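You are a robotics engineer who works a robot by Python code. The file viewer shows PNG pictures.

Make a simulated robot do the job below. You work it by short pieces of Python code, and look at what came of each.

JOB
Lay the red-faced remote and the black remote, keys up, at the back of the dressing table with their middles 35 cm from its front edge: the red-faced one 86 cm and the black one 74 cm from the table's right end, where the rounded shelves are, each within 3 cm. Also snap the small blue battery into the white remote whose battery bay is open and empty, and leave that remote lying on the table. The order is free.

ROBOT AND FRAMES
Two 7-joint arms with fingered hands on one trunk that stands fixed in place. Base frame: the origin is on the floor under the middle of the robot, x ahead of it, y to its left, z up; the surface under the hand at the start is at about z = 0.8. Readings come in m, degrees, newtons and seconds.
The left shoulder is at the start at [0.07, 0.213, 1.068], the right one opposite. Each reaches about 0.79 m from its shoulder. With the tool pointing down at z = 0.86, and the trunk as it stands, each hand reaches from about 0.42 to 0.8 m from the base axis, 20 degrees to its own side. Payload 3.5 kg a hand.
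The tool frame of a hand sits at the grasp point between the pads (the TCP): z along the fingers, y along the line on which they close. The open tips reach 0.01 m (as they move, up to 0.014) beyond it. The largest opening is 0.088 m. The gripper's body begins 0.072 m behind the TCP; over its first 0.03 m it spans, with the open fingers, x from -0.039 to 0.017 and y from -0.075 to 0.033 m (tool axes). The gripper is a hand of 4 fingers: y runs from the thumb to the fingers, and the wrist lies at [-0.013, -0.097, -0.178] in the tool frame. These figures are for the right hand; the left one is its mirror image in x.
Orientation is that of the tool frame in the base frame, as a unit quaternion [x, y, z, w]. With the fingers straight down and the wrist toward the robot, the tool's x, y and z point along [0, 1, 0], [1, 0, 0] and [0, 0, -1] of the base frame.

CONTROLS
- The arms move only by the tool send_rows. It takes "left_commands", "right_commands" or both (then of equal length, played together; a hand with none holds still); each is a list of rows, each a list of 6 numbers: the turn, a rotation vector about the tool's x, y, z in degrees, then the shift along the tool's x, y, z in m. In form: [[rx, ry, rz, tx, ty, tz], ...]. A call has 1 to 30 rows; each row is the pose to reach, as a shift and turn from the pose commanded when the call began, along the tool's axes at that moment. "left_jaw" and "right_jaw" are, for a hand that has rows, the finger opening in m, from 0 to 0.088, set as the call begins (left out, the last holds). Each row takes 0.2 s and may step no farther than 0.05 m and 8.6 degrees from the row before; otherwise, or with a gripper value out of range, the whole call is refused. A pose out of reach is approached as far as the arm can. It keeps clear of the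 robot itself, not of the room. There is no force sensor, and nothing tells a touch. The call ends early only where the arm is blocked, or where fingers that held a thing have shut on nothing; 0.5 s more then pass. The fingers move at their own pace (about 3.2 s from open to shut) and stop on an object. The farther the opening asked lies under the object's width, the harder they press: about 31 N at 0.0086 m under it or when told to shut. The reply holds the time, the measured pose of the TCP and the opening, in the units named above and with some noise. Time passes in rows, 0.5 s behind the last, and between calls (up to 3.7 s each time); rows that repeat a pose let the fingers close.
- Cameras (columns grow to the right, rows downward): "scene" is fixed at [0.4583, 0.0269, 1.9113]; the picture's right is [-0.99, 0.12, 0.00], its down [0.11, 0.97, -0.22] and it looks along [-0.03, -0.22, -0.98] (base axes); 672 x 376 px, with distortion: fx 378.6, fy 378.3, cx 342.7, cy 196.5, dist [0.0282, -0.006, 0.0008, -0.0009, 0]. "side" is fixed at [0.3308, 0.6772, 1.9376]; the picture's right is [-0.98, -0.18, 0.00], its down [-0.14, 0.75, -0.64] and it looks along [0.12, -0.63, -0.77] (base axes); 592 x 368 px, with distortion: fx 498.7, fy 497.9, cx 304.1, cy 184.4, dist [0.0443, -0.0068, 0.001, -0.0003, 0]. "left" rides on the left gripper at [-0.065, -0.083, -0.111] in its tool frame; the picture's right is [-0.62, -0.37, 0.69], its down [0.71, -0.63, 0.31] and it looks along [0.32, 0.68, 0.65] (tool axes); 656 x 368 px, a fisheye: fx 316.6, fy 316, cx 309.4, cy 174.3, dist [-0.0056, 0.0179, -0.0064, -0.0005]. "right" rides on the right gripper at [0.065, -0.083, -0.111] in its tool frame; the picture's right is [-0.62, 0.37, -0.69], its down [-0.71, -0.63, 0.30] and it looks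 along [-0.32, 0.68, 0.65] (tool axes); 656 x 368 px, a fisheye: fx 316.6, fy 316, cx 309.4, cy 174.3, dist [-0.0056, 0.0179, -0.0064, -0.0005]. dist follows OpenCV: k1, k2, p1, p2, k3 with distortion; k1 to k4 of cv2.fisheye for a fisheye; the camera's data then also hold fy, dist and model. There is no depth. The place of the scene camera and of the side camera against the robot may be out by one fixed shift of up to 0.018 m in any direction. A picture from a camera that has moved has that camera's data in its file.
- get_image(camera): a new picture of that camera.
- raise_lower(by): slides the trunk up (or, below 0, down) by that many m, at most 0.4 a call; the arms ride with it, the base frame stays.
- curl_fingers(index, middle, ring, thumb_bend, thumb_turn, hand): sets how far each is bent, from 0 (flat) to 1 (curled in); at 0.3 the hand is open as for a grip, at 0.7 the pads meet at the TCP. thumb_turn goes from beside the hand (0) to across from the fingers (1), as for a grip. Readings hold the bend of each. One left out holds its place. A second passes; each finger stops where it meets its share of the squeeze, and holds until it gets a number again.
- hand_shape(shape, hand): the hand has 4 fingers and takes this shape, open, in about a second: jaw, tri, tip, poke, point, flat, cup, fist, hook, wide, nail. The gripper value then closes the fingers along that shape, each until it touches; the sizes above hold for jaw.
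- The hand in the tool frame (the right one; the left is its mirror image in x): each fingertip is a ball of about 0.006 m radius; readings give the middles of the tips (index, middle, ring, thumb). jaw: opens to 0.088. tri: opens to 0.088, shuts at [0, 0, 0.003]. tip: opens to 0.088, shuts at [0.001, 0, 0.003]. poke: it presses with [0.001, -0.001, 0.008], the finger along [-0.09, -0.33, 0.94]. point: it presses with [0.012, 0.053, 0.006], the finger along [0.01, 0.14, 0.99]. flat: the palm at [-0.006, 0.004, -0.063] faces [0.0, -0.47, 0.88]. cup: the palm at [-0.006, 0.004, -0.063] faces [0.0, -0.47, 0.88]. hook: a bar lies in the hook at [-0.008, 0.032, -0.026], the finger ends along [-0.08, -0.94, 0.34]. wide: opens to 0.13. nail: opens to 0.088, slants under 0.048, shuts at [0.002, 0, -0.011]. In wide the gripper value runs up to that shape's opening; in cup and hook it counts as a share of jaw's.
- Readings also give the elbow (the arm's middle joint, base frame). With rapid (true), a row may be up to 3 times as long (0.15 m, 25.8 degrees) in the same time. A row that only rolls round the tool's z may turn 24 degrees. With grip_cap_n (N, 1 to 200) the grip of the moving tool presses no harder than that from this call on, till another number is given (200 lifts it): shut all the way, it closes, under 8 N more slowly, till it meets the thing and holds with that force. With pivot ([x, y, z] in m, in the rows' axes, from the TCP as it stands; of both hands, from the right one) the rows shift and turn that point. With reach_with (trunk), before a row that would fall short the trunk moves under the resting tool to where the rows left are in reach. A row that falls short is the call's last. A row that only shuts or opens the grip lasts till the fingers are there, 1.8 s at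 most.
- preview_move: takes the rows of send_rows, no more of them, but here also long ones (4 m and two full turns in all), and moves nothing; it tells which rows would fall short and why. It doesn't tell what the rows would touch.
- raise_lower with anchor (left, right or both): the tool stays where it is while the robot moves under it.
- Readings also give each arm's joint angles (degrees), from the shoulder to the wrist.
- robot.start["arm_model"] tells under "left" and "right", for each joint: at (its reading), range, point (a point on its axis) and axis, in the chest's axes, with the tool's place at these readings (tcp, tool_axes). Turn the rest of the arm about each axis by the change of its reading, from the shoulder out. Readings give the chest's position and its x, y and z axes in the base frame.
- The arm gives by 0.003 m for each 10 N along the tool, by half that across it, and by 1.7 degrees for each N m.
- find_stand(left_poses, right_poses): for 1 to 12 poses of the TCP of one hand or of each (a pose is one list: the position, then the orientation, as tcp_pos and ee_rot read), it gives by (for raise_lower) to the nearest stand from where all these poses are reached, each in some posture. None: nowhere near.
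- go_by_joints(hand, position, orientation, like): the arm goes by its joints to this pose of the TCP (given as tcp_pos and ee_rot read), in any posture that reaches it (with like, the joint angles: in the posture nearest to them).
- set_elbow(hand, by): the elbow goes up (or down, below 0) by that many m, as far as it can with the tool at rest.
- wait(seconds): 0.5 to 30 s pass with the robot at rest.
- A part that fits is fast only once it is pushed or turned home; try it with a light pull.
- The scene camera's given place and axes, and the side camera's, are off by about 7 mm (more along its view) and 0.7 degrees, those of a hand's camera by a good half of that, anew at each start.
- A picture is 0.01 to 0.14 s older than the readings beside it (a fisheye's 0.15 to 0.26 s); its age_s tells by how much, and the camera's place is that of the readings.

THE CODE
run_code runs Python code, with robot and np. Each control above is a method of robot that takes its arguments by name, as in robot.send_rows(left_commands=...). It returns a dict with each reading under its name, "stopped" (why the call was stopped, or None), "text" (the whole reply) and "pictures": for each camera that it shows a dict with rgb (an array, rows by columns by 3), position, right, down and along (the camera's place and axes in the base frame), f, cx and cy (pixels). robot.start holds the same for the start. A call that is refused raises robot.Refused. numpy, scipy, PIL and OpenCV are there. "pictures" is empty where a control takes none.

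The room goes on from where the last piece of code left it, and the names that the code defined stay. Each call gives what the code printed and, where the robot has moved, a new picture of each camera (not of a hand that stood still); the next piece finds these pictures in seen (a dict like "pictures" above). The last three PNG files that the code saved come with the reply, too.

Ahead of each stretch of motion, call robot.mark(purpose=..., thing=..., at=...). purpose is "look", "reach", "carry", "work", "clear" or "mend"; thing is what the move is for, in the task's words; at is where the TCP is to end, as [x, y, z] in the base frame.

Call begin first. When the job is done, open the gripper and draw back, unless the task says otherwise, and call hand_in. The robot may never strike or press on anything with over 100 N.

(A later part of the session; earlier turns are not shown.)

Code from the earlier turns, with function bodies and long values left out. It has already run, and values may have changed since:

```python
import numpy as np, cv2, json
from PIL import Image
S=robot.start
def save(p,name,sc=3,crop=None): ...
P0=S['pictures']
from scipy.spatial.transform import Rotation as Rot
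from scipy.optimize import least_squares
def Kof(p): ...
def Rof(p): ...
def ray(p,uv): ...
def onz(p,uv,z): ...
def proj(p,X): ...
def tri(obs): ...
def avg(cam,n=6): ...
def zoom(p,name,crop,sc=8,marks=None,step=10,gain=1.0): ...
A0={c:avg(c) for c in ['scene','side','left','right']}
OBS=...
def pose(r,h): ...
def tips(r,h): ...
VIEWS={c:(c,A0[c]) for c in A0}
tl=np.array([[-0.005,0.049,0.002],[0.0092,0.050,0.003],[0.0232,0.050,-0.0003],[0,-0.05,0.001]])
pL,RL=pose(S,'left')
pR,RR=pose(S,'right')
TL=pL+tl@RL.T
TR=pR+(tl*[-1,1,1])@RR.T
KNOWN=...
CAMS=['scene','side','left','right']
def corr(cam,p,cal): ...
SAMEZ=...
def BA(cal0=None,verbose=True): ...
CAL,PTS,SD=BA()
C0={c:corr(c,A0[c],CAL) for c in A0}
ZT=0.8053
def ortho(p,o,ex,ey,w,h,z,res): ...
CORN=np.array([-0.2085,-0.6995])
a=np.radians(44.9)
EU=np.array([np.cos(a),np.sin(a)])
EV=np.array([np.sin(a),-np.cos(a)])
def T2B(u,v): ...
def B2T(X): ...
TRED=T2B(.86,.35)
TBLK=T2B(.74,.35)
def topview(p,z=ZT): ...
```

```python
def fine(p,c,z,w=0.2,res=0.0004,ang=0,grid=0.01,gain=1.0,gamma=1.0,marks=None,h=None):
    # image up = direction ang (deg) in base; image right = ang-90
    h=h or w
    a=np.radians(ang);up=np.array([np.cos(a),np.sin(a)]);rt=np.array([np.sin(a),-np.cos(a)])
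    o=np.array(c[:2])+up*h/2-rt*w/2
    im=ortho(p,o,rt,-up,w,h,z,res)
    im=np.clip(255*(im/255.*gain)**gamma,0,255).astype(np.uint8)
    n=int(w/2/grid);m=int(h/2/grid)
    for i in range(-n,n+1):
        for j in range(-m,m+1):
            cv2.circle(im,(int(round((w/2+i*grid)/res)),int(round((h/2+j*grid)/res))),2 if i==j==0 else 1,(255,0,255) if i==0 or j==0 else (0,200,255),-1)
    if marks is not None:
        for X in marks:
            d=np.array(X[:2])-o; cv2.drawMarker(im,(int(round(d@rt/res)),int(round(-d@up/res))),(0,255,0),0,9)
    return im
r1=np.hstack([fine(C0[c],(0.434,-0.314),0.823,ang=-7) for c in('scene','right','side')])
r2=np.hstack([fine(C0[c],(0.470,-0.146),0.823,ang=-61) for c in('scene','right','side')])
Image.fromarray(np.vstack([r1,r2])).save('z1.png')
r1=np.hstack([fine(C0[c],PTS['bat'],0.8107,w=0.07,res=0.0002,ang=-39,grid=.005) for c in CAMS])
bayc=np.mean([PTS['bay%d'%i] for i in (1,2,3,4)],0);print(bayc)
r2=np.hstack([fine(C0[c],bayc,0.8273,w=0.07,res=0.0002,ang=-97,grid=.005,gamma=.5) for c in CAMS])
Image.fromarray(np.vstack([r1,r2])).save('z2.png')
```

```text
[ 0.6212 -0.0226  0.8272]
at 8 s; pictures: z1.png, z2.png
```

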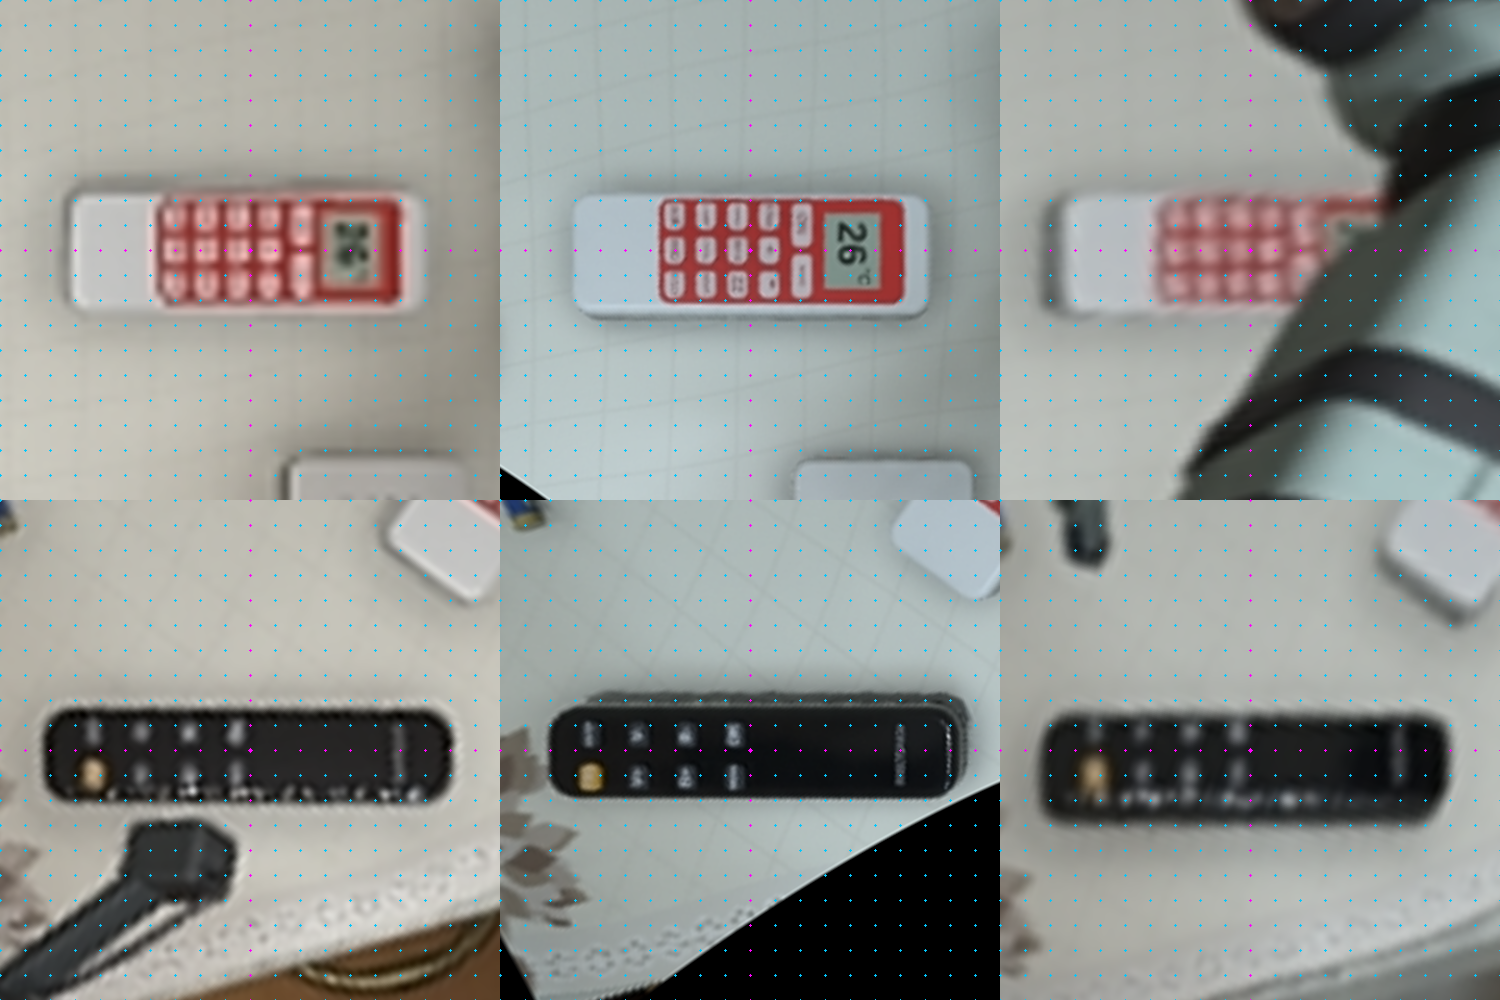

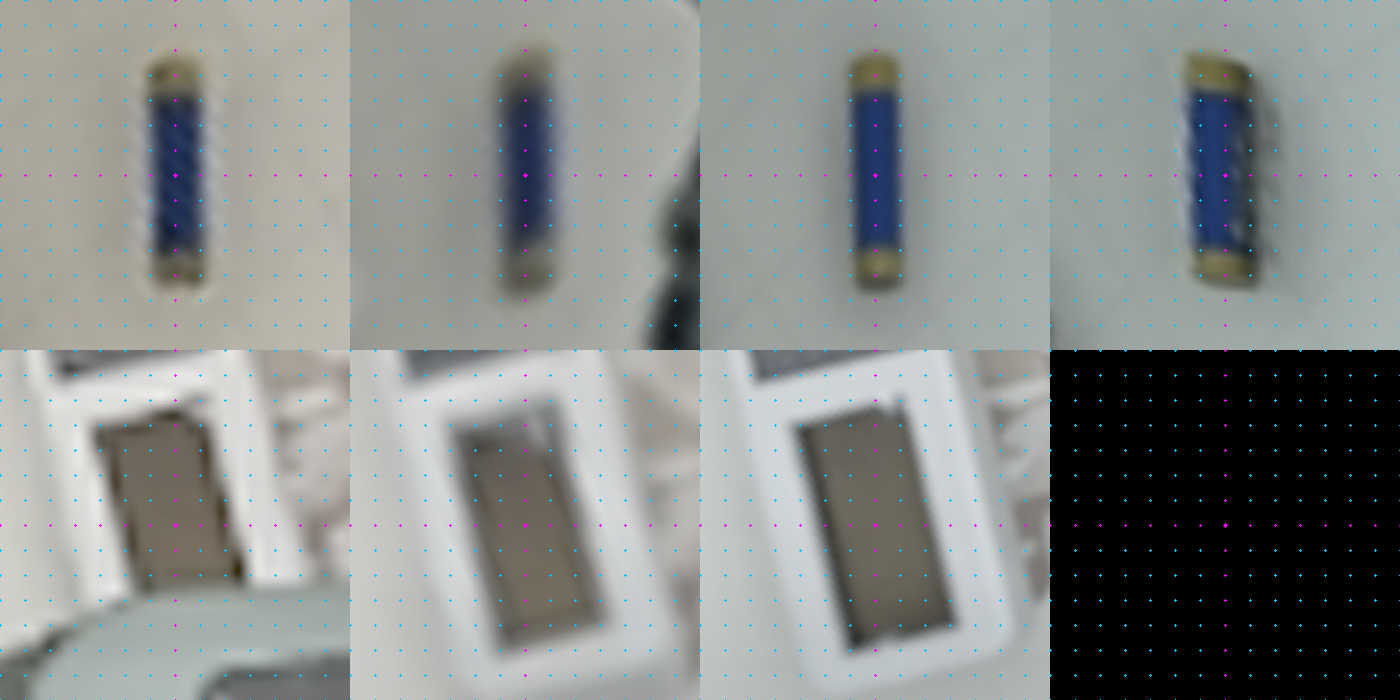

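```python
from scipy.spatial.transform import Slerp
def Rdown(hd,pitch=0,roll=0):
    a=np.radians(hd);y=np.array([np.cos(a),np.sin(a),0]);z=np.array([0,0,-1.]);x=np.cross(y,z)
    return np.c_[x,y,z]@Rot.from_euler('xy',[pitch,roll],degrees=True).as_matrix()
CMD={'left':(np.array([0.5627,0.02,1.091]),Rdown(0)),'right':(np.array([0.4209,-0.3729,1.0358]),Rdown(0))}
def curve(start,wps,rad=0.04):
    P=[np.array(start[0],float)]+[np.array(w[0],float) for w in wps];Rs=[start[1]]+[w[1] for w in wps]
    rv=[Rot.from_matrix(start[1].T@R).as_rotvec() for R in Rs]
    Q=[np.r_[p,r] for p,r in zip(P,rv)];out=[Q[0]]
    for i in range(1,len(Q)-1):
        l0=np.linalg.norm(P[i]-P[i-1]);l1=np.linalg.norm(P[i+1]-P[i])
        a=Q[i]+(Q[i-1]-Q[i])*min(.5,rad/max(l0,1e-6));b=Q[i]+(Q[i+1]-Q[i])*min(.5,rad/max(l1,1e-6))
        out+=list(np.linspace(out[-1],a,20)[1:])
        out+=[(1-t)**2*a+2*t*(1-t)*Q[i]+t*t*b for t in np.linspace(0,1,20)[1:]]
    out+=list(np.linspace(out[-1],Q[-1],20)[1:]);return np.array(out)
def rows_for(start,wps,v=0.04,w=7.5,n=None,rad=0.04):
    Q=curve(start,wps,rad);d=np.diff(Q,axis=0)
    c=np.r_[0,np.cumsum(np.maximum(np.linalg.norm(d[:,:3],axis=1)/v,np.degrees(np.linalg.norm(d[:,3:],axis=1))/w)+1e-9)]
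    def prof(n):
        k=np.arange(n);return np.minimum(1,np.minimum((k+1)/2.2,(n-k)/3.0))
    if n is None:
        n=1
        while prof(n).sum()<c[-1]: n+=1
    s=np.cumsum(prof(n));s=s/s[-1]*c[-1]
    q=np.array([np.interp(s,c,Q[:,j]) for j in range(6)]).T
    return np.c_[np.degrees(q[:,3:]),(q[:,:3]-start[0])@start[1]].round(5).tolist()
LOG=[]
def report(r,hs):
    print('t',r['time'],'stopped:',r['stopped'])
    for h in hs:
        p,R=pose(r,h);print(h,p,'err mm',((p-CMD[h][0])*1e3).round(1),'rot err',np.degrees(Rot.from_matrix(CMD[h][1].T@R).as_rotvec()).round(2),'open',r[h+'_opening'],r[h+'_shape'],r[h+'_bend'])
        print(' tips',r[h+'_fingertips'],'\n joints',r[h+'_joint angles'],'elbow',r[h+'_elbow'],'chest',r['chest position'])
def go(h,wps,jaw=None,v=0.04,w=7.5,n=None,rad=0.04,**kw):
    global LAST
    rows=rows_for(CMD[h],wps,v,w,n,rad);a={h+'_commands':rows}
    if jaw is not None:a[h+'_jaw']=jaw
    r=robot.send_rows(**a,**kw);CMD[h]=(np.array(wps[-1][0],float),wps[-1][1]);LAST=r;LOG.append(r)
    print(len(rows),'rows');report(r,[h])
    if r['stopped']: print(r['text'])
    return r
def grip(h,jaw,n=1,**kw):
    global LAST
    r=robot.send_rows(**{h+'_commands':[[0]*6]*n,h+'_jaw':jaw},**kw);LAST=r;LOG.append(r);report(r,[h]);return r
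def prev(h,wps):
    st=CMD[h];rows=[list(np.degrees(Rot.from_matrix(st[1].T@R).as_rotvec()))+list((np.array(p)-st[0])@st[1]) for p,R in wps]
    r=robot.preview_move(**{h+'_commands':[[float(x) for x in q] for q in rows]});print(r['text']);return r
RED=np.array([0.434,-0.314]);BLK=np.array([0.4695,-0.145]);BAT=PTS['bat'][:2]
P3=lambda xy,z:np.array([xy[0],xy[1],z])
route=[(P3(RED,.88),Rdown(-7)),(P3(RED,.82),Rdown(-7)),(P3(RED,.87),Rdown(-7)),(P3(TRED,.87),Rdown(15)),(P3(TRED,.82),Rdown(15)),(P3(TRED,.88),Rdown(15)),
(P3(BAT,.87),Rdown(52)),(P3(BAT,.805),Rdown(52)),(P3(BAT,.87),Rdown(52)),(P3(bayc,.87),Rdown(7)),(P3(bayc,.82),Rdown(7)),(P3(bayc,.88),Rdown(7)),
(P3(BLK,.88),Rdown(-61)),(P3(BLK,.82),Rdown(-61)),(P3(BLK,.87),Rdown(-61)),(P3(TBLK,.87),Rdown(15)),(P3(TBLK,.82),Rdown(15))]
r=prev('right',route)
r=prev('left',[((0.665,0.135,0.88),Rdown(-40))])
def camat(h,p,R):
    p0,R0=pose(S,h);c=corr(h,P0[h],CAL);q=dict(c)
    q['position']=np.array(p)+R@R0.T@(c['position']-p0)
    for k in('right','down','along'): q[k]=R@R0.T@c[k]
    return q
BAYP=np.array([PTS['bay%d'%i] for i in (1,2,3,4)])
for p,hd in [((0.665,0.135,0.88),-40),((0.67,0.10,0.87),-45),((0.67,0.09,0.86),-50)]:
    c=camat('left',p,Rdown(hd));print(c['position'],np.linalg.norm(c['position']-bayc),proj(c,BAYP).round(0).tolist());prev('left',[(p,Rdown(hd))])
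```

```text
every row is in reach
right fingertips at the last pose, as now bent (base frame): [[0.608, -0.406, 0.818], [0.612, -0.42, 0.817], [0.616, -0.433, 0.82], [0.513, -0.437, 0.819]]
every row is in reach
left fingertips at the last pose, as now bent (base frame): [[0.697, 0.1, 0.878], [0.707, 0.11, 0.877], [0.716, 0.121, 0.88], [0.625, 0.167, 0.879]]
[0.5585 0.1393 0.9942] 0.24086355189669684 [[451.0, 6.0], [479.0, -3.0], [489.0, 44.0], [457.0, 53.0]]
every row is in reach
left fingertips at the last pose, as now bent (base frame): [[0.697, 0.1, 0.878], [0.707, 0.11, 0.877], [0.716, 0.121, 0.88], [0.625, 0.167, 0.879]]
[0.5642 0.1135 0.9842] 0.21544421273705652 [[434.0, 31.0], [464.0, 19.0], [479.0, 74.0], [444.0, 85.0]]
every row is in reach
left fingertips at the last pose, as now bent (base frame): [[0.699, 0.062, 0.868], [0.71, 0.071, 0.867], [0.719, 0.081, 0.87], [0.632, 0.136, 0.869]]
[0.5658 0.1127 0.9742] 0.2072990473915196 [[413.0, 35.0], [443.0, 20.0], [461.0, 74.0], [425.0, 89.0]]
every row is in reach
left fingertips at the last pose, as now bent (base frame): [[0.696, 0.05, 0.858], [0.707, 0.058, 0.857], [0.718, 0.067, 0.86], [0.636, 0.129, 0.859]]
at 11 s; pictures: scene, side
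```

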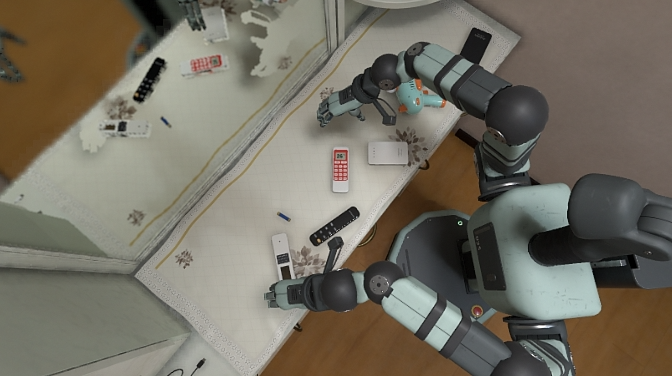

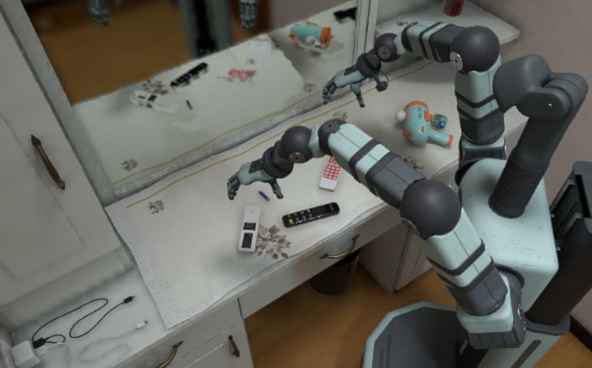

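```python
Rr=Rdown(-7);GRED=RED+0.003*Rr[:2,0]
robot.mark(purpose='reach',thing='red-faced remote',at=P3(GRED,.82).tolist())
r=go('right',[(P3(GRED,.91),Rr),(P3(GRED,.855),Rr)],jaw=0.068)
V1={c:avg(c,3) for c in('right','scene','side')};r1=r
c=corr('right',V1['right'],CAL)
zoom(V1['right'],'z1.png',(0,0,400,368),3,marks=list(proj(c,np.array([PTS[k] for k in('r1','r3','r26','bat','hole','orange','ok','mute')])))+list(proj(c,tips(r,'right'))),step=20)
```

```text
7 rows
t 13.2 stopped: None
right [ 0.4348 -0.3105  0.8546] err mm [ 0.4  0.5 -0.4] rot err [ 0.16 -0.01 -0.03] open 0.068 jaw [0.39, 0.39, 0.39, 0.39, 0.99]
 tips [[0.0049, 0.0401, 0.0023], [-0.0087, 0.0403, 0.0031], [-0.0226, 0.0411, 0.0003], [-0.0007, -0.0413, 0.0032]] 
 joints [140.5, -9.3, -38.1, 133.4, -37.8, 21.0, -11.6] elbow [0.2765, -0.181, 1.2805] chest [0.0027, -0.001, 1.0665]
at 15 s; pictures: scene, right, side, z1.png
```

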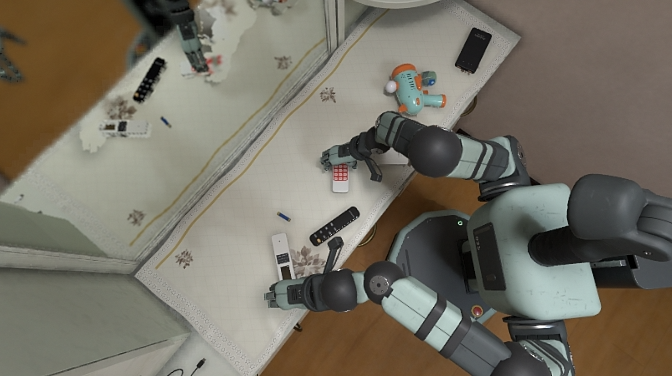

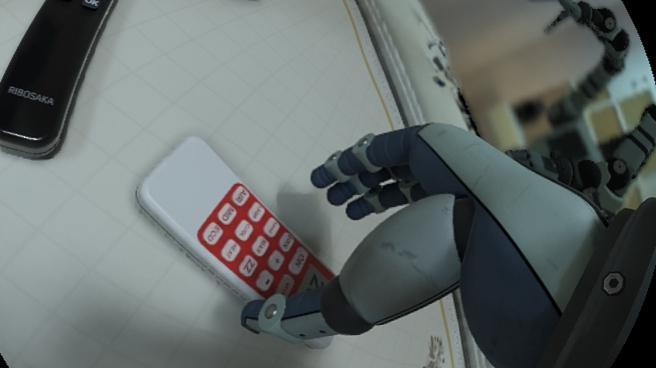

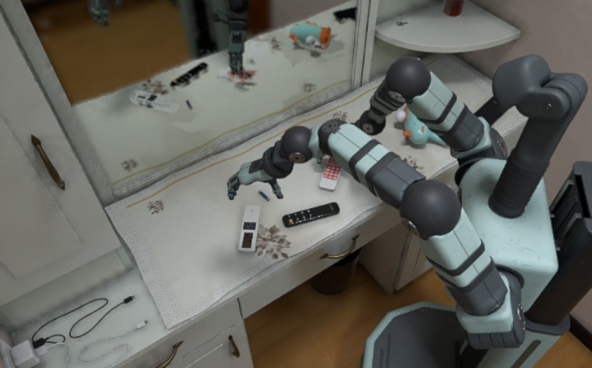

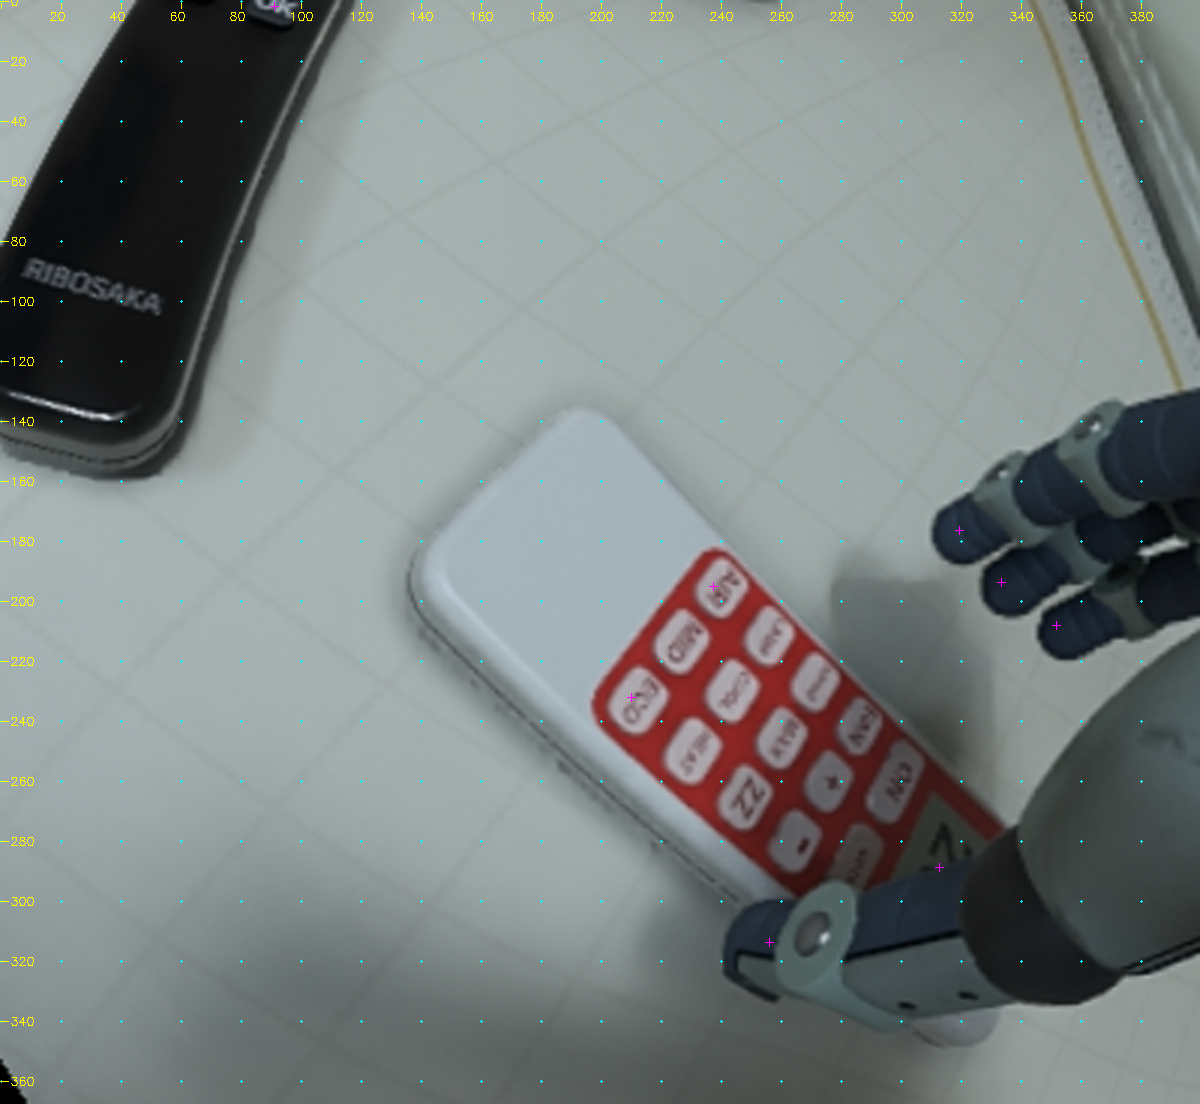

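```python
def patch(p,X,w,res):
    im=ortho(p,(X[0]-w/2,X[1]-w/2),(1,0),(0,1),w+res/2,w+res/2,X[2],res).astype(np.float32).mean(2);return im
def match(pa,pb,X,w=0.02,s=0.004,res=0.0002,blur=0.0006,hp=0.006):
    a=patch(pa,X,w+2*s,res);b=patch(pb,X,w+2*s,res);k=int(round(s/res))
    F=lambda im:cv2.GaussianBlur(im,(0,0),blur/res)-cv2.GaussianBlur(im,(0,0),hp/res)
    m=cv2.matchTemplate(F(b),F(a)[k:-k,k:-k],cv2.TM_CCOEFF_NORMED);_,q,_,(i,j)=cv2.minMaxLoc(m)
    if not(0<i<m.shape[1]-1 and 0<j<m.shape[0]-1): return None,0,None
    di=.5*(m[j,i-1]-m[j,i+1])/(m[j,i-1]-2*m[j,i]+m[j,i+1]);dj=.5*(m[j-1,i]-m[j+1,i])/(m[j-1,i]-2*m[j,i]+m[j+1,i])
    d=np.array([(i+di-k)*res,(j+dj-k)*res,0]);return proj(pb,np.array(X)+d),q,d
def V(v): return corr(*VIEWS[v],CAL)
def inside(p,X,m=12):
    uv=proj(p,X);H,W=p['rgb'].shape[:2];return m<uv[0]<W-m and m<uv[1]<H-m
def addpt(name,X,ref,others,thr=0.8,**kw):
    X=np.array(X,float)
    if name in OBS and ref in OBS[name]: X=onz(V(ref),OBS[name][ref],X[2])
    o={ref:tuple(proj(V(ref),X))};txt=[]
    for v in others:
        if not inside(V(v),X):continue
        uv,q,d=match(V(ref),V(v),X,**kw)
        if q>thr:o[v]=tuple(uv)
        txt.append((v,round(q,2),None if d is None else (d[:2]*1e3).round(1).tolist()))
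    if len(o)>1: OBS.setdefault(name,{}).update(o)
    print(name,txt)
VIEWS['right1']=('right',V1['right']);VIEWS['scene1']=('scene',V1['scene']);VIEWS['side1']=('side',V1['side'])
for n in('r1','r3'): addpt(n,PTS[n],'right',['right1'],w=0.014)
addpt('rplus',onz(V('right'),(130.3,225.5),.823),'right',['right1','scene'],w=0.02);SAMEZ[1].append('rplus')
addpt('logo',onz(V('right'),(24,128.5),.823),'right',['right1'],w=0.022)
for i,uv in enumerate([(150,110),(200,120),(230,170),(110,110),(200,180),(40,220)]):
    addpt('T_g%d'%i,onz(V('right'),uv,ZT),'right',['right1'],w=0.05,res=0.0004,blur=0.001,hp=0.004,thr=0.6)
addpt('T_fl',onz(V('scene1'),(328,95),ZT),'scene1',['side1'],w=0.06,res=0.0005,blur=0.002,s=0.008)
for X,uv in zip(tips(r1,'right'),[(320.6,177),(336.8,194.8),(355.7,209)]): KNOWN.append(('right1',X,uv,1.2))
CAL,PTS,SD=BA(CAL)
for n in ['r1','r3','rplus','T_tip','bat','hole','logo']: print(n,PTS[n],SD[n])
ZT=PTS['T_tip'][2]
Image.fromarray(fine(V('right1'),RED,PTS['r1'][2],ang=-7,res=0.0003,marks=tips(r1,'right'))).save('z1.png')
```

```text
r1 [('right1', 0.95, [0.8, -1.2])]
r3 [('right1', 0.95, [0.2, -1.0])]
rplus [('right1', 0.95, [0.5, -1.6]), ('scene', 0.94, [-0.1, -0.2])]
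logo [('right1', 0.96, [-0.0, 0.0])]
T_g0 [('right1', 0.94, [0.9, -0.4])]
T_g1 [('right1', 0.89, [1.6, -0.8])]
T_g2 [('right1', 0.1, [3.6, -2.3])]
T_g3 [('right1', 0.95, [0.6, -0.3])]
T_g4 [('right1', 0, None)]
T_g5 [('right1', 0.41, [-0.1, -0.4])]
T_fl [('side1', 0.68, [0.1, -0.8])]
scene rms 0.14 []
side rms 0.12 []
left rms 0.14 []
right rms 0.12 []
right1 rms 0.06 []
known right00 [1.7866 1.1445]
known right00 [ 1.1789 -0.0055]
known right1 [-2.1065 -0.6092]
known right1 [-2.6745 -0.4413]
scene [ 0.3334 -0.2765  0.0634] [ 0.0011 -0.0023 -0.0016]
side [0.327  0.104  0.3724] [-0.0027  0.0028  0.0038]
left [-0.4395  0.0589  0.0011] [-0.0023 -0.0002 -0.0025]
right [ 0.0327 -0.0105  0.1449] [-0.0019 -0.0014  0.0054]
[ 0.0026 -0.0004 -0.0043]
r1 [ 0.4508 -0.2851  0.8249] [0.001  0.0009 0.0014]
r3 [ 0.4239 -0.2816  0.8248] [0.001  0.0009 0.0014]
rplus [ 0.4328 -0.3212  0.8249] [0.001  0.001  0.0013]
T_tip [ 0.564  -0.1002  0.8062] [0.0013 0.0009 0.0015]
bat [ 0.6155 -0.1903  0.8127] [0.0014 0.001  0.0018]
hole [ 0.6319 -0.1175  0.8281] [0.0014 0.0009 0.0016]
logo [ 0.4169 -0.1728  0.822 ] [0.0021 0.0025 0.0054]
at 15 s; pictures: z1.png
```

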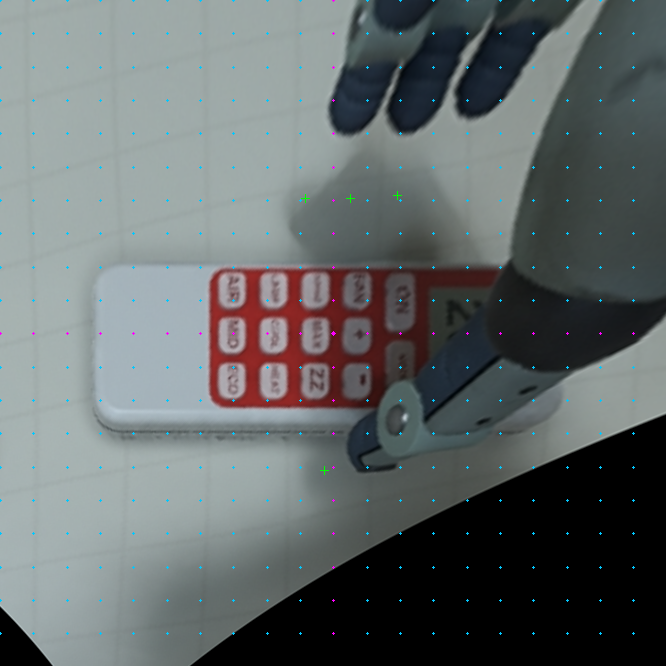

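```python
GRED=GRED-0.001*Rr[:2,1]
robot.mark(purpose='reach',thing='red-faced remote',at=P3(GRED,.8185).tolist())
r=go('right',[(P3(GRED,.8185),Rr)],v=0.025)
r=grip('right',0.03,grip_cap_n=14)
```

```text
4 rows
t 16.1 stopped: None
right [ 0.4329 -0.3102  0.8192] err mm [-0.5  0.7  0.7] rot err [ 0.16 -0.01 -0.03] open 0.068 jaw [0.39, 0.39, 0.39, 0.39, 0.99]
 tips [[0.0049, 0.0401, 0.0023], [-0.0087, 0.0403, 0.0031], [-0.0226, 0.0411, 0.0003], [-0.0007, -0.0413, 0.0032]] 
 joints [134.0, -7.0, -35.6, 132.4, -36.7, 27.8, -11.9] elbow [0.298, -0.1955, 1.254] chest [0.0028, -0.001, 1.0665]
t 17.7 stopped: None
right [ 0.433  -0.3101  0.8194] err mm [-0.4  0.8  0.9] rot err [ 0.16 -0.01 -0.03] open 0.0435 jaw [0.5, 0.5, 0.5, 0.5, 1.0]
 tips [[0.0043, 0.0276, 0.0033], [-0.0087, 0.0281, 0.0032], [-0.0229, 0.0282, -0.0002], [0.0013, -0.0291, 0.0032]] 
 joints [134.1, -7.0, -35.6, 132.4, -36.7, 27.7, -11.9] elbow [0.298, -0.1955, 1.254] chest [0.0028, -0.0011, 1.0665]
at 18 s; pictures: scene, right, side
```

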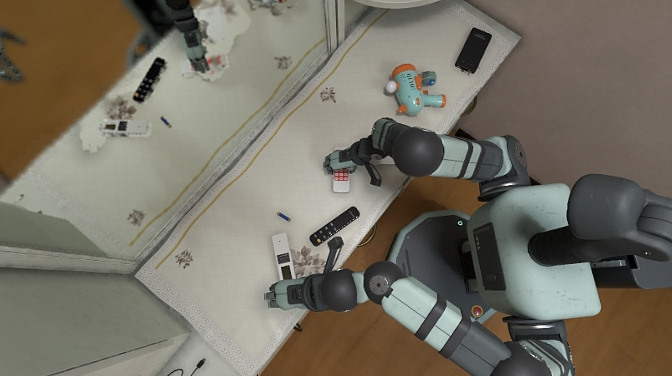

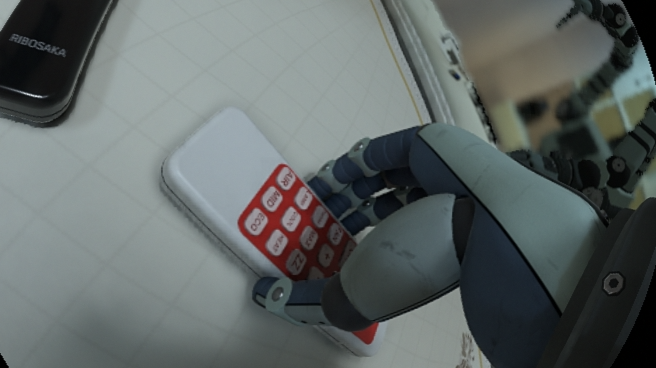

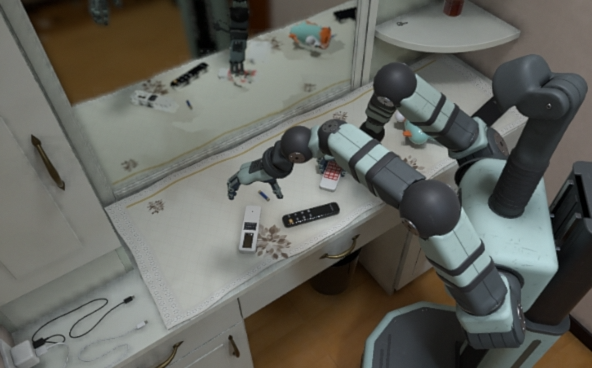

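```python
g0=corr('right',seen['right'],CAL)
Image.fromarray(np.hstack([fine(g0,RED,PTS['r1'][2],ang=-7,res=0.0003,marks=tips(r,'right')),fine(corr('side',seen['side'],CAL),RED,PTS['r1'][2],ang=-7,res=0.0003,marks=tips(r,'right'))])).save('z1.png')
zoom(seen['right'],'z2.png',(140,90,420,368),4,marks=list(proj(g0,np.array([PTS[k] for k in('r1','r3','rplus')])))+list(proj(g0,tips(r,'right'))),step=20,gain=1.3)
```

```text
at 18 s; pictures: z1.png, z2.png
```

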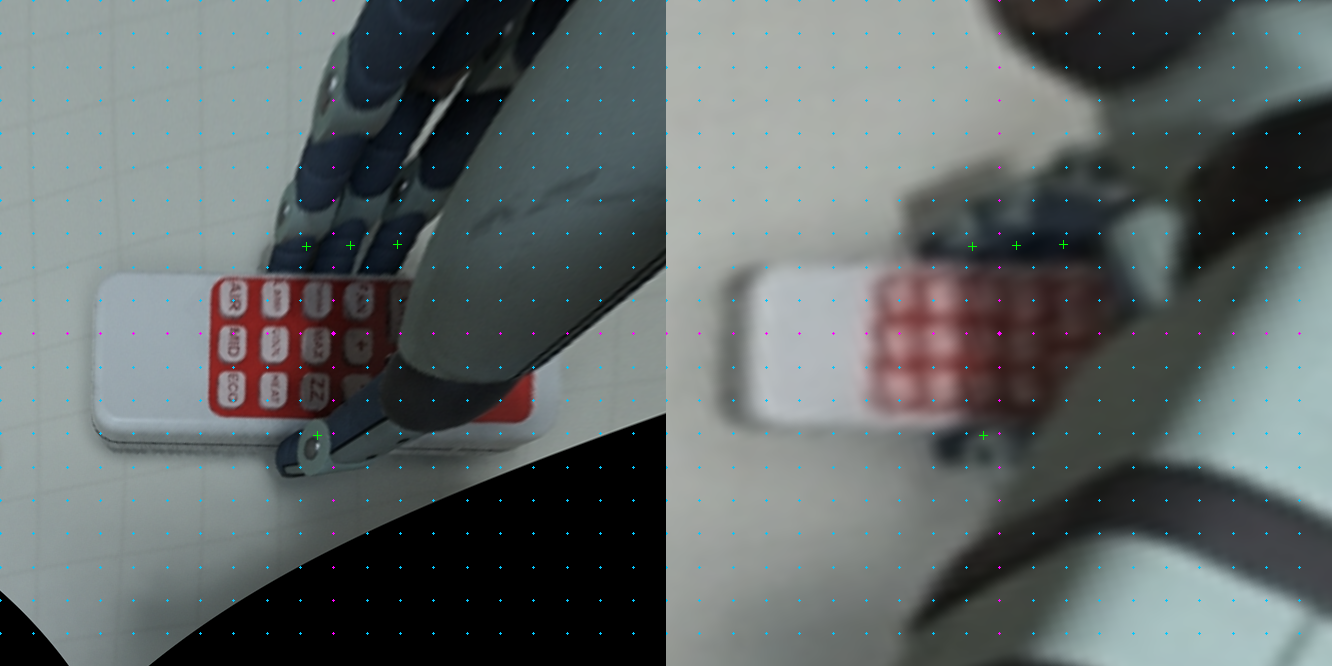

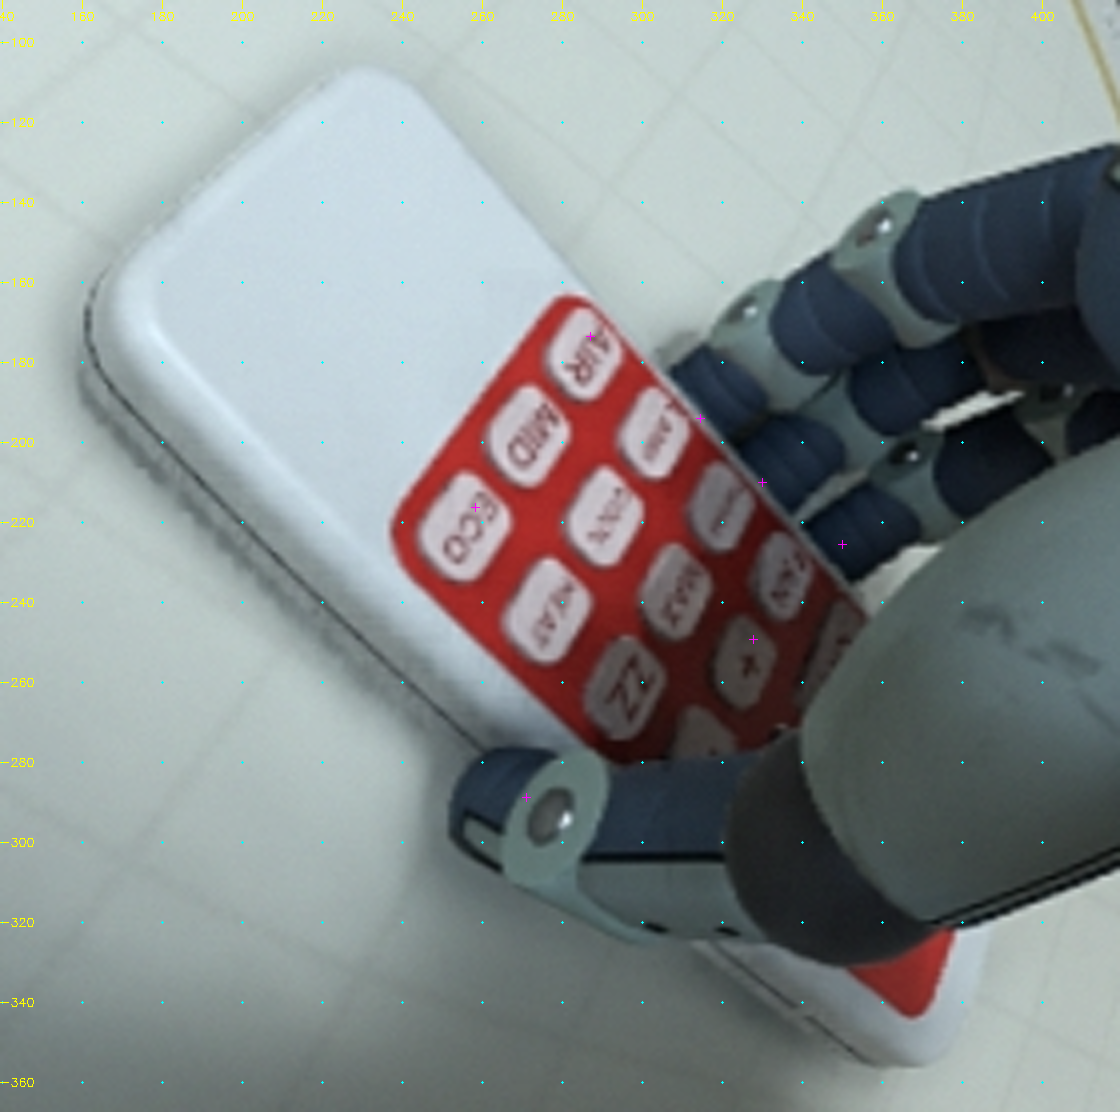

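```python
Rt=Rdown(18);PR=TRED+0.003*Rt[:2,0]+0.002*Rt[:2,1]
robot.mark(purpose='carry',thing='red-faced remote',at=P3(PR,.819).tolist())
r=go('right',[(P3(GRED,.86),Rr),(P3(PR,.86),Rt),(P3(PR,.819),Rt)],v=0.028,rad=0.03)
```

```text
12 rows
t 20.7 stopped: None
right [ 0.6491 -0.336   0.8199] err mm [0.4 0.9 0.9] rot err [-0.11 -0.35  0.18] open 0.0434 jaw [0.5, 0.5, 0.5, 0.5, 1.0]
 tips [[0.0043, 0.0276, 0.0033], [-0.0087, 0.0281, 0.0032], [-0.0234, 0.0289, -0.0003], [-0.0012, -0.0288, 0.0031]] 
 joints [113.1, 9.9, -29.8, 64.0, -42.1, -8.7, -9.4] elbow [0.3485, -0.2756, 1.1568] chest [0.0046, -0.0011, 1.0678]
at 21 s; pictures: scene, right, side
```

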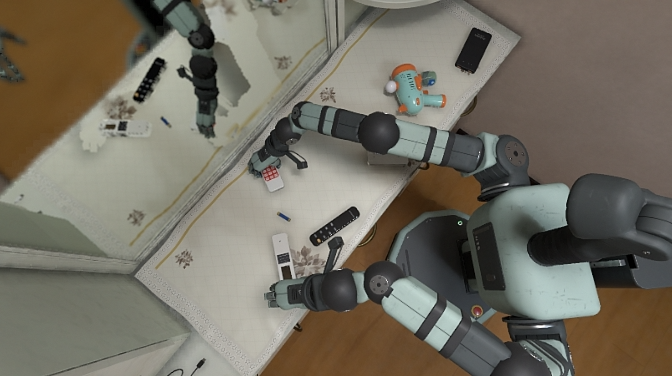

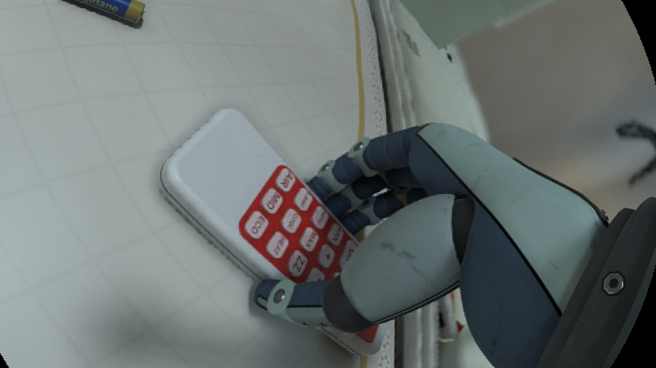

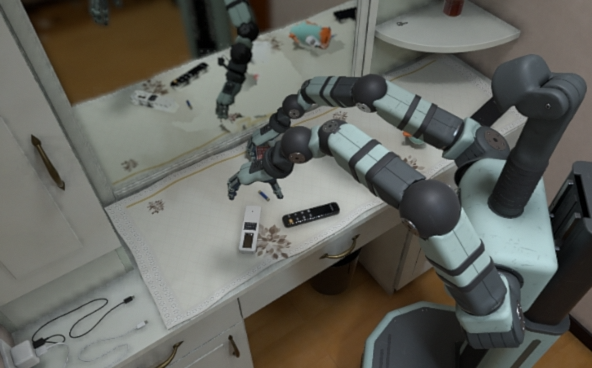

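```python
VIEWS['right2']=('right',seen['right'])
robot.mark(purpose='clear',thing='red-faced remote',at=P3(PR,.86).tolist())
r=grip('right',0.062)
r=go('right',[(P3(PR,.86),Rt)],v=0.03)
LP=(np.array([0.67,0.09,0.865]),Rdown(-50))
robot.mark(purpose='clear',thing='room over the white remote',at=LP[0].tolist())
r=go('left',[((0.66,0.10,0.95),Rdown(-42)),LP],rad=0.08)
V2={c:avg(c,4) for c in('left','right')};r2=r
VIEWS['left2']=('left',V2['left']);VIEWS['right3']=('right',V2['right'])
zoom(V2['left'],'z1.png',(380,0,500,120),9,gain=1.5,marks=proj(V('left2'),np.array([PTS['bay%d'%i] for i in (1,2,3,4)])))
zoom(V2['right'],'z2.png',(20,0,160,80),9,gain=1.2)
```

```text
t 22.9 stopped: None
right [ 0.6488 -0.3355  0.8194] err mm [0.1 1.4 0.4] rot err [-0.11 -0.35  0.18] open 0.062 jaw [0.42, 0.42, 0.42, 0.41, 0.99]
 tips [[0.0052, 0.0375, 0.0034], [-0.0103, 0.0363, 0.0031], [-0.0232, 0.038, 0.0002], [-0.0001, -0.0372, 0.0024]] 
 joints [113.1, 9.8, -29.7, 64.0, -42.0, -8.6, -9.4] elbow [0.3439, -0.2746, 1.1558] chest [0.0044, -0.0009, 1.0678]
3 rows
t 23.9 stopped: None
right [ 0.6478 -0.3373  0.86  ] err mm [-0.9 -0.4  0. ] rot err [-0.13 -0.19  0.18] open 0.062 jaw [0.42, 0.42, 0.42, 0.41, 0.99]
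 tips [[0.0052, 0.0375, 0.0034], [-0.0103, 0.0363, 0.0031], [-0.0232, 0.038, 0.0002], [-0.0001, -0.0372, 0.0024]] 
 joints [118.3, 9.3, -30.9, 65.4, -43.4, -12.3, -8.4] elbow [0.3369, -0.271, 1.1818] chest [0.0044, -0.0008, 1.0678]
10 rows
t 26.6 stopped: None
left [0.668  0.0903 0.8655] err mm [-2.   0.3  0.5] rot err [ 0.19 -0.18  0.12] open 0.0875 jaw [0.3, 0.3, 0.3, 0.3, 0.97]
 tips [[-0.0056, 0.0493, 0.0018], [0.0092, 0.0494, 0.0028], [0.0232, 0.0499, -0.0004], [0.0004, -0.0497, 0.0003]] 
 joints [113.1, 10.1, 29.0, 58.2, 1.7, -34.0, -54.9] elbow [0.3469, 0.2529, 1.1598] chest [0.0046, -0.0012, 1.0679]
at 27 s; pictures: scene, right, left, side, z1.png, z2.png
```

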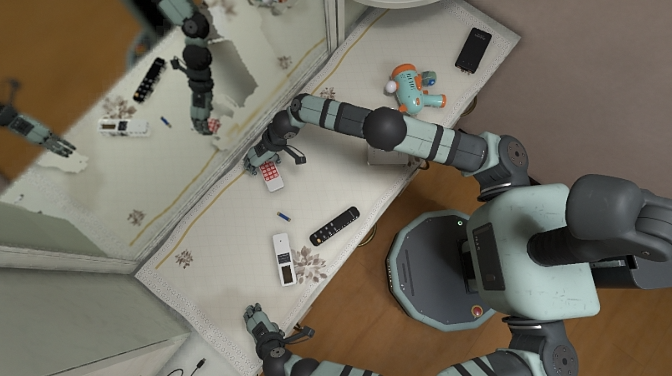

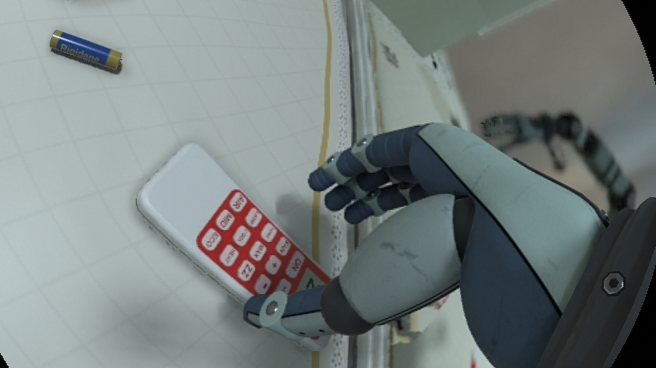

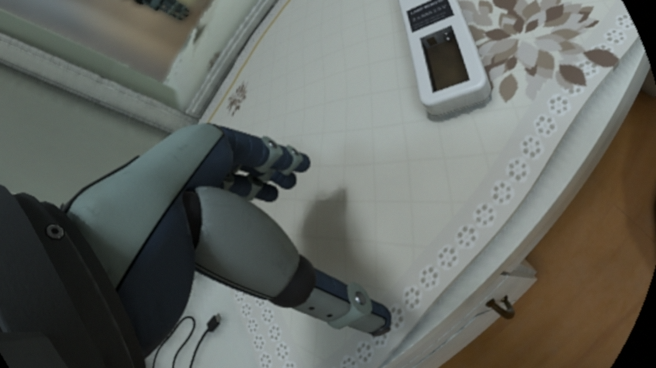

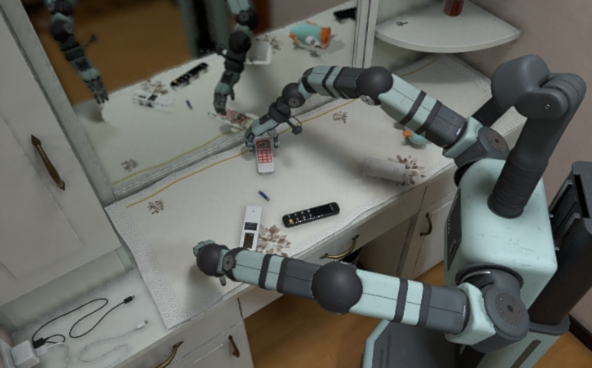

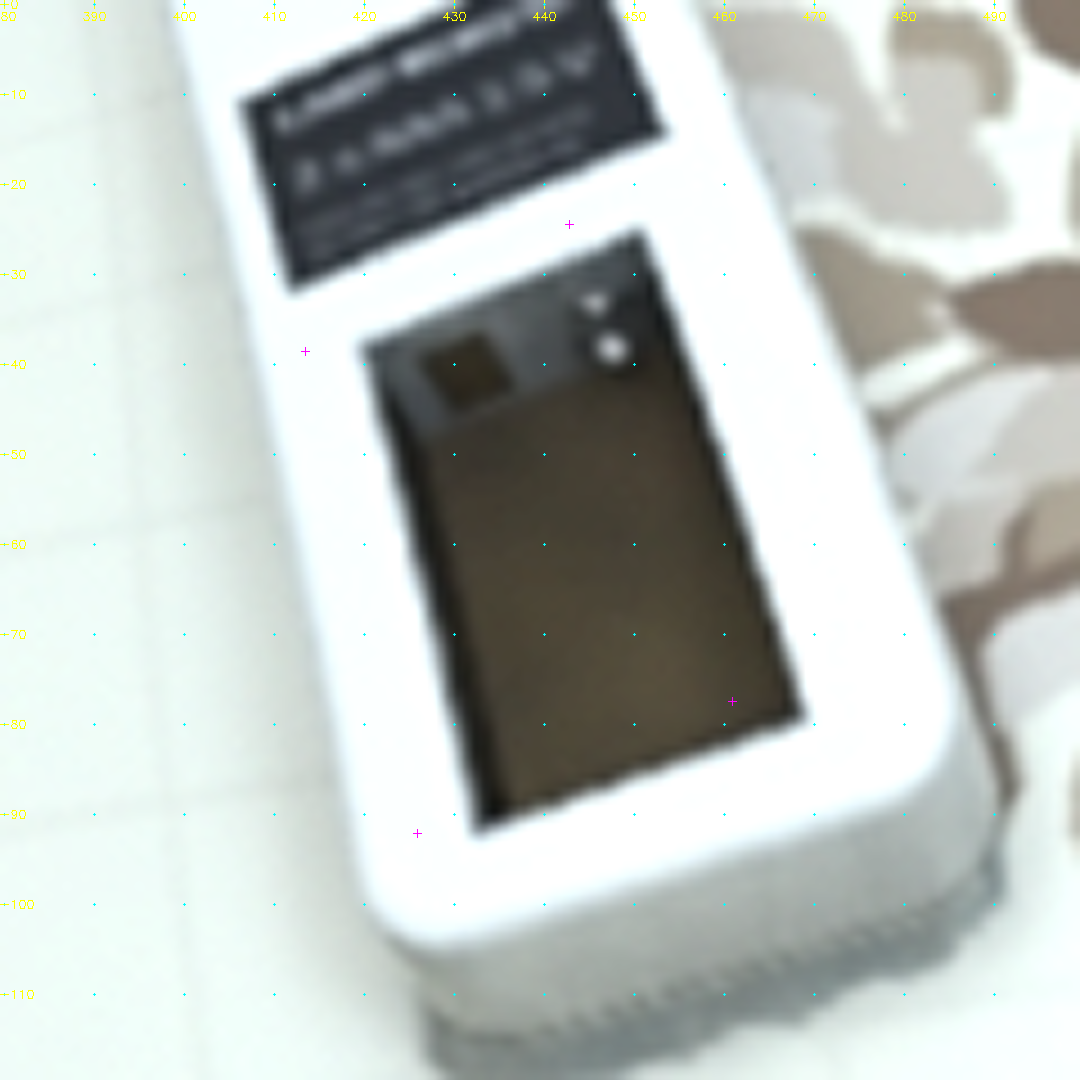

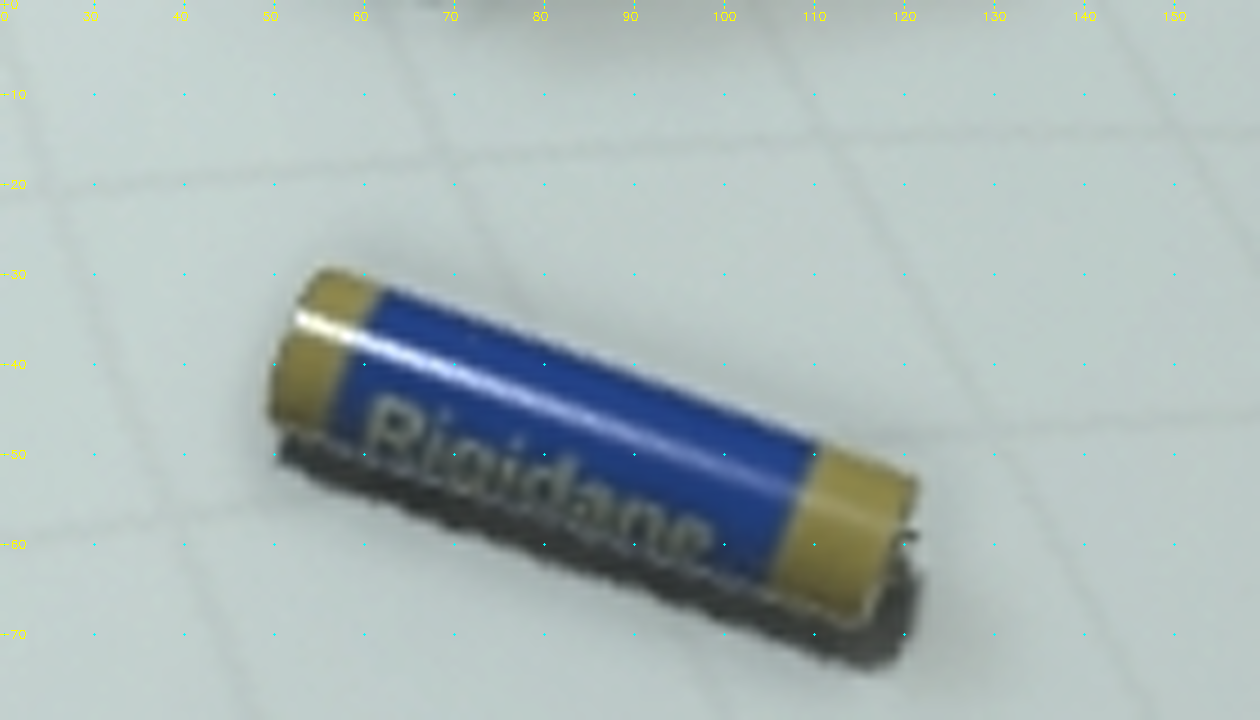

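```python
V2.update({c:avg(c,4) for c in('scene','side')});VIEWS['scene2']=('scene',V2['scene']);VIEWS['side2']=('side',V2['side'])
for n,uv in dict(bay1=(419.2,37.5),bay2=(451.2,24.6),bay3=(469.5,79.6),bay4=(432.0,92.8),lab1=(405.6,10.6),lab4=(411.6,32.5),lab3=(454,14.7)).items(): OBS[n]['left2']=uv
print(V2['left']['position'],seen['left']['position'],V2['left']['along'],seen['left']['along'])
addpt('T_l2',PTS['T_l2'],'left',['left2','scene2'],w=0.024,s=0.01,res=0.0003,blur=0.001,thr=.7)
for i,uv in enumerate([(515,278),(499,267),(536,256),(535,207)]):
    addpt('T_f%d'%i,onz(V('left'),uv,ZT),'left',['left2','scene2','side2'],w=0.03,s=0.01,res=0.0003,blur=0.0015,thr=.75)
addpt('T_fl2',onz(V('scene'),(184,258),ZT),'scene',['left','left2','side2'],w=0.06,s=0.015,res=0.0005,blur=0.002,thr=.7)
CAL,PTS,SD=BA(CAL)
for n in ['T_tip','bat','hole','bay1','bay2','bay3','bay4']: print(n,PTS[n],SD[n])
```

```text
[0.5639 0.1122 0.977 ] [0.5639 0.1122 0.977 ] [ 0.6865 -0.315  -0.6554] [ 0.6865 -0.315  -0.6554]
T_l2 [('left2', 0.98, [-1.4, 2.4]), ('scene2', 0.93, [-0.7, 0.1])]
T_f0 [('left2', 0.97, [-1.3, 1.8]), ('scene2', 0.99, [-0.3, -0.2]), ('side2', 0.63, [-1.4, 1.5])]
T_f1 [('left2', 0.99, [-1.1, 1.7]), ('scene2', 0.99, [-0.4, -0.1]), ('side2', 0.32, [-0.9, -2.9])]
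T_f2 [('left2', 0.8, [0.3, 3.8]), ('scene2', 0.99, [-0.2, -0.0]), ('side2', 0.96, [-0.5, 0.4])]
T_f3 [('scene2', 0.99, [-0.1, -0.1]), ('side2', 0.98, [-0.6, 0.2])]
T_fl2 [('left', 0.97, [0.6, -0.4]), ('left2', 0.92, [-2.4, 1.1]), ('side2', 0.96, [-0.3, -0.2])]
scene rms 0.17 []
side rms 0.18 []
left rms 0.45 []
right rms 0.17 []
left2 rms 0.71 [('lab3', array([-1.8, -0.1])), ('bay2', array([-1.6,  0.1])), ('T_fl2', array([-0.1, -1.2]))]
right1 rms 0.15 []
scene2 rms 0.21 []
side2 rms 0.19 []
known left00 [ 1.0401 -1.1183]
known left00 [ 1.4777 -0.6644]
known right00 [2.1365 0.3884]
known right00 [ 1.632  -0.3928]
known right00 [1.4101 0.2282]
known right1 [-1.8112 -0.9483]
known right1 [-2.1929 -0.4466]
scene [ 0.4671 -0.3519 -0.2667] [ 0.0004 -0.0012  0.0002]
side [ 0.372  -0.0196  0.012 ] [-0.0011  0.0023  0.0055]
left [-0.922   0.7446 -0.3223] [-0.0055 -0.0015 -0.0008]
right [ 0.1839 -0.033  -0.1514] [-0.0018 -0.0005  0.008 ]
[ 0.0011 -0.0005 -0.007 ]
T_tip [ 0.5636 -0.1016  0.8035] [0.0009 0.0008 0.001 ]
bat [ 0.6155 -0.1914  0.811 ] [0.001  0.0009 0.0014]
hole [ 0.6317 -0.1184  0.8259] [0.0009 0.0008 0.0009]
bay1 [ 0.6338 -0.0464  0.826 ] [0.0008 0.0008 0.0009]
bay2 [ 0.6097 -0.049   0.8258] [0.0009 0.0008 0.0009]
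bay3 [ 0.6035 -0.0007  0.8257] [0.0009 0.0008 0.001 ]
bay4 [0.6282 0.002  0.8258] [0.0009 0.0007 0.001 ]
at 27 s; pictures: none, as the robot has not moved
```

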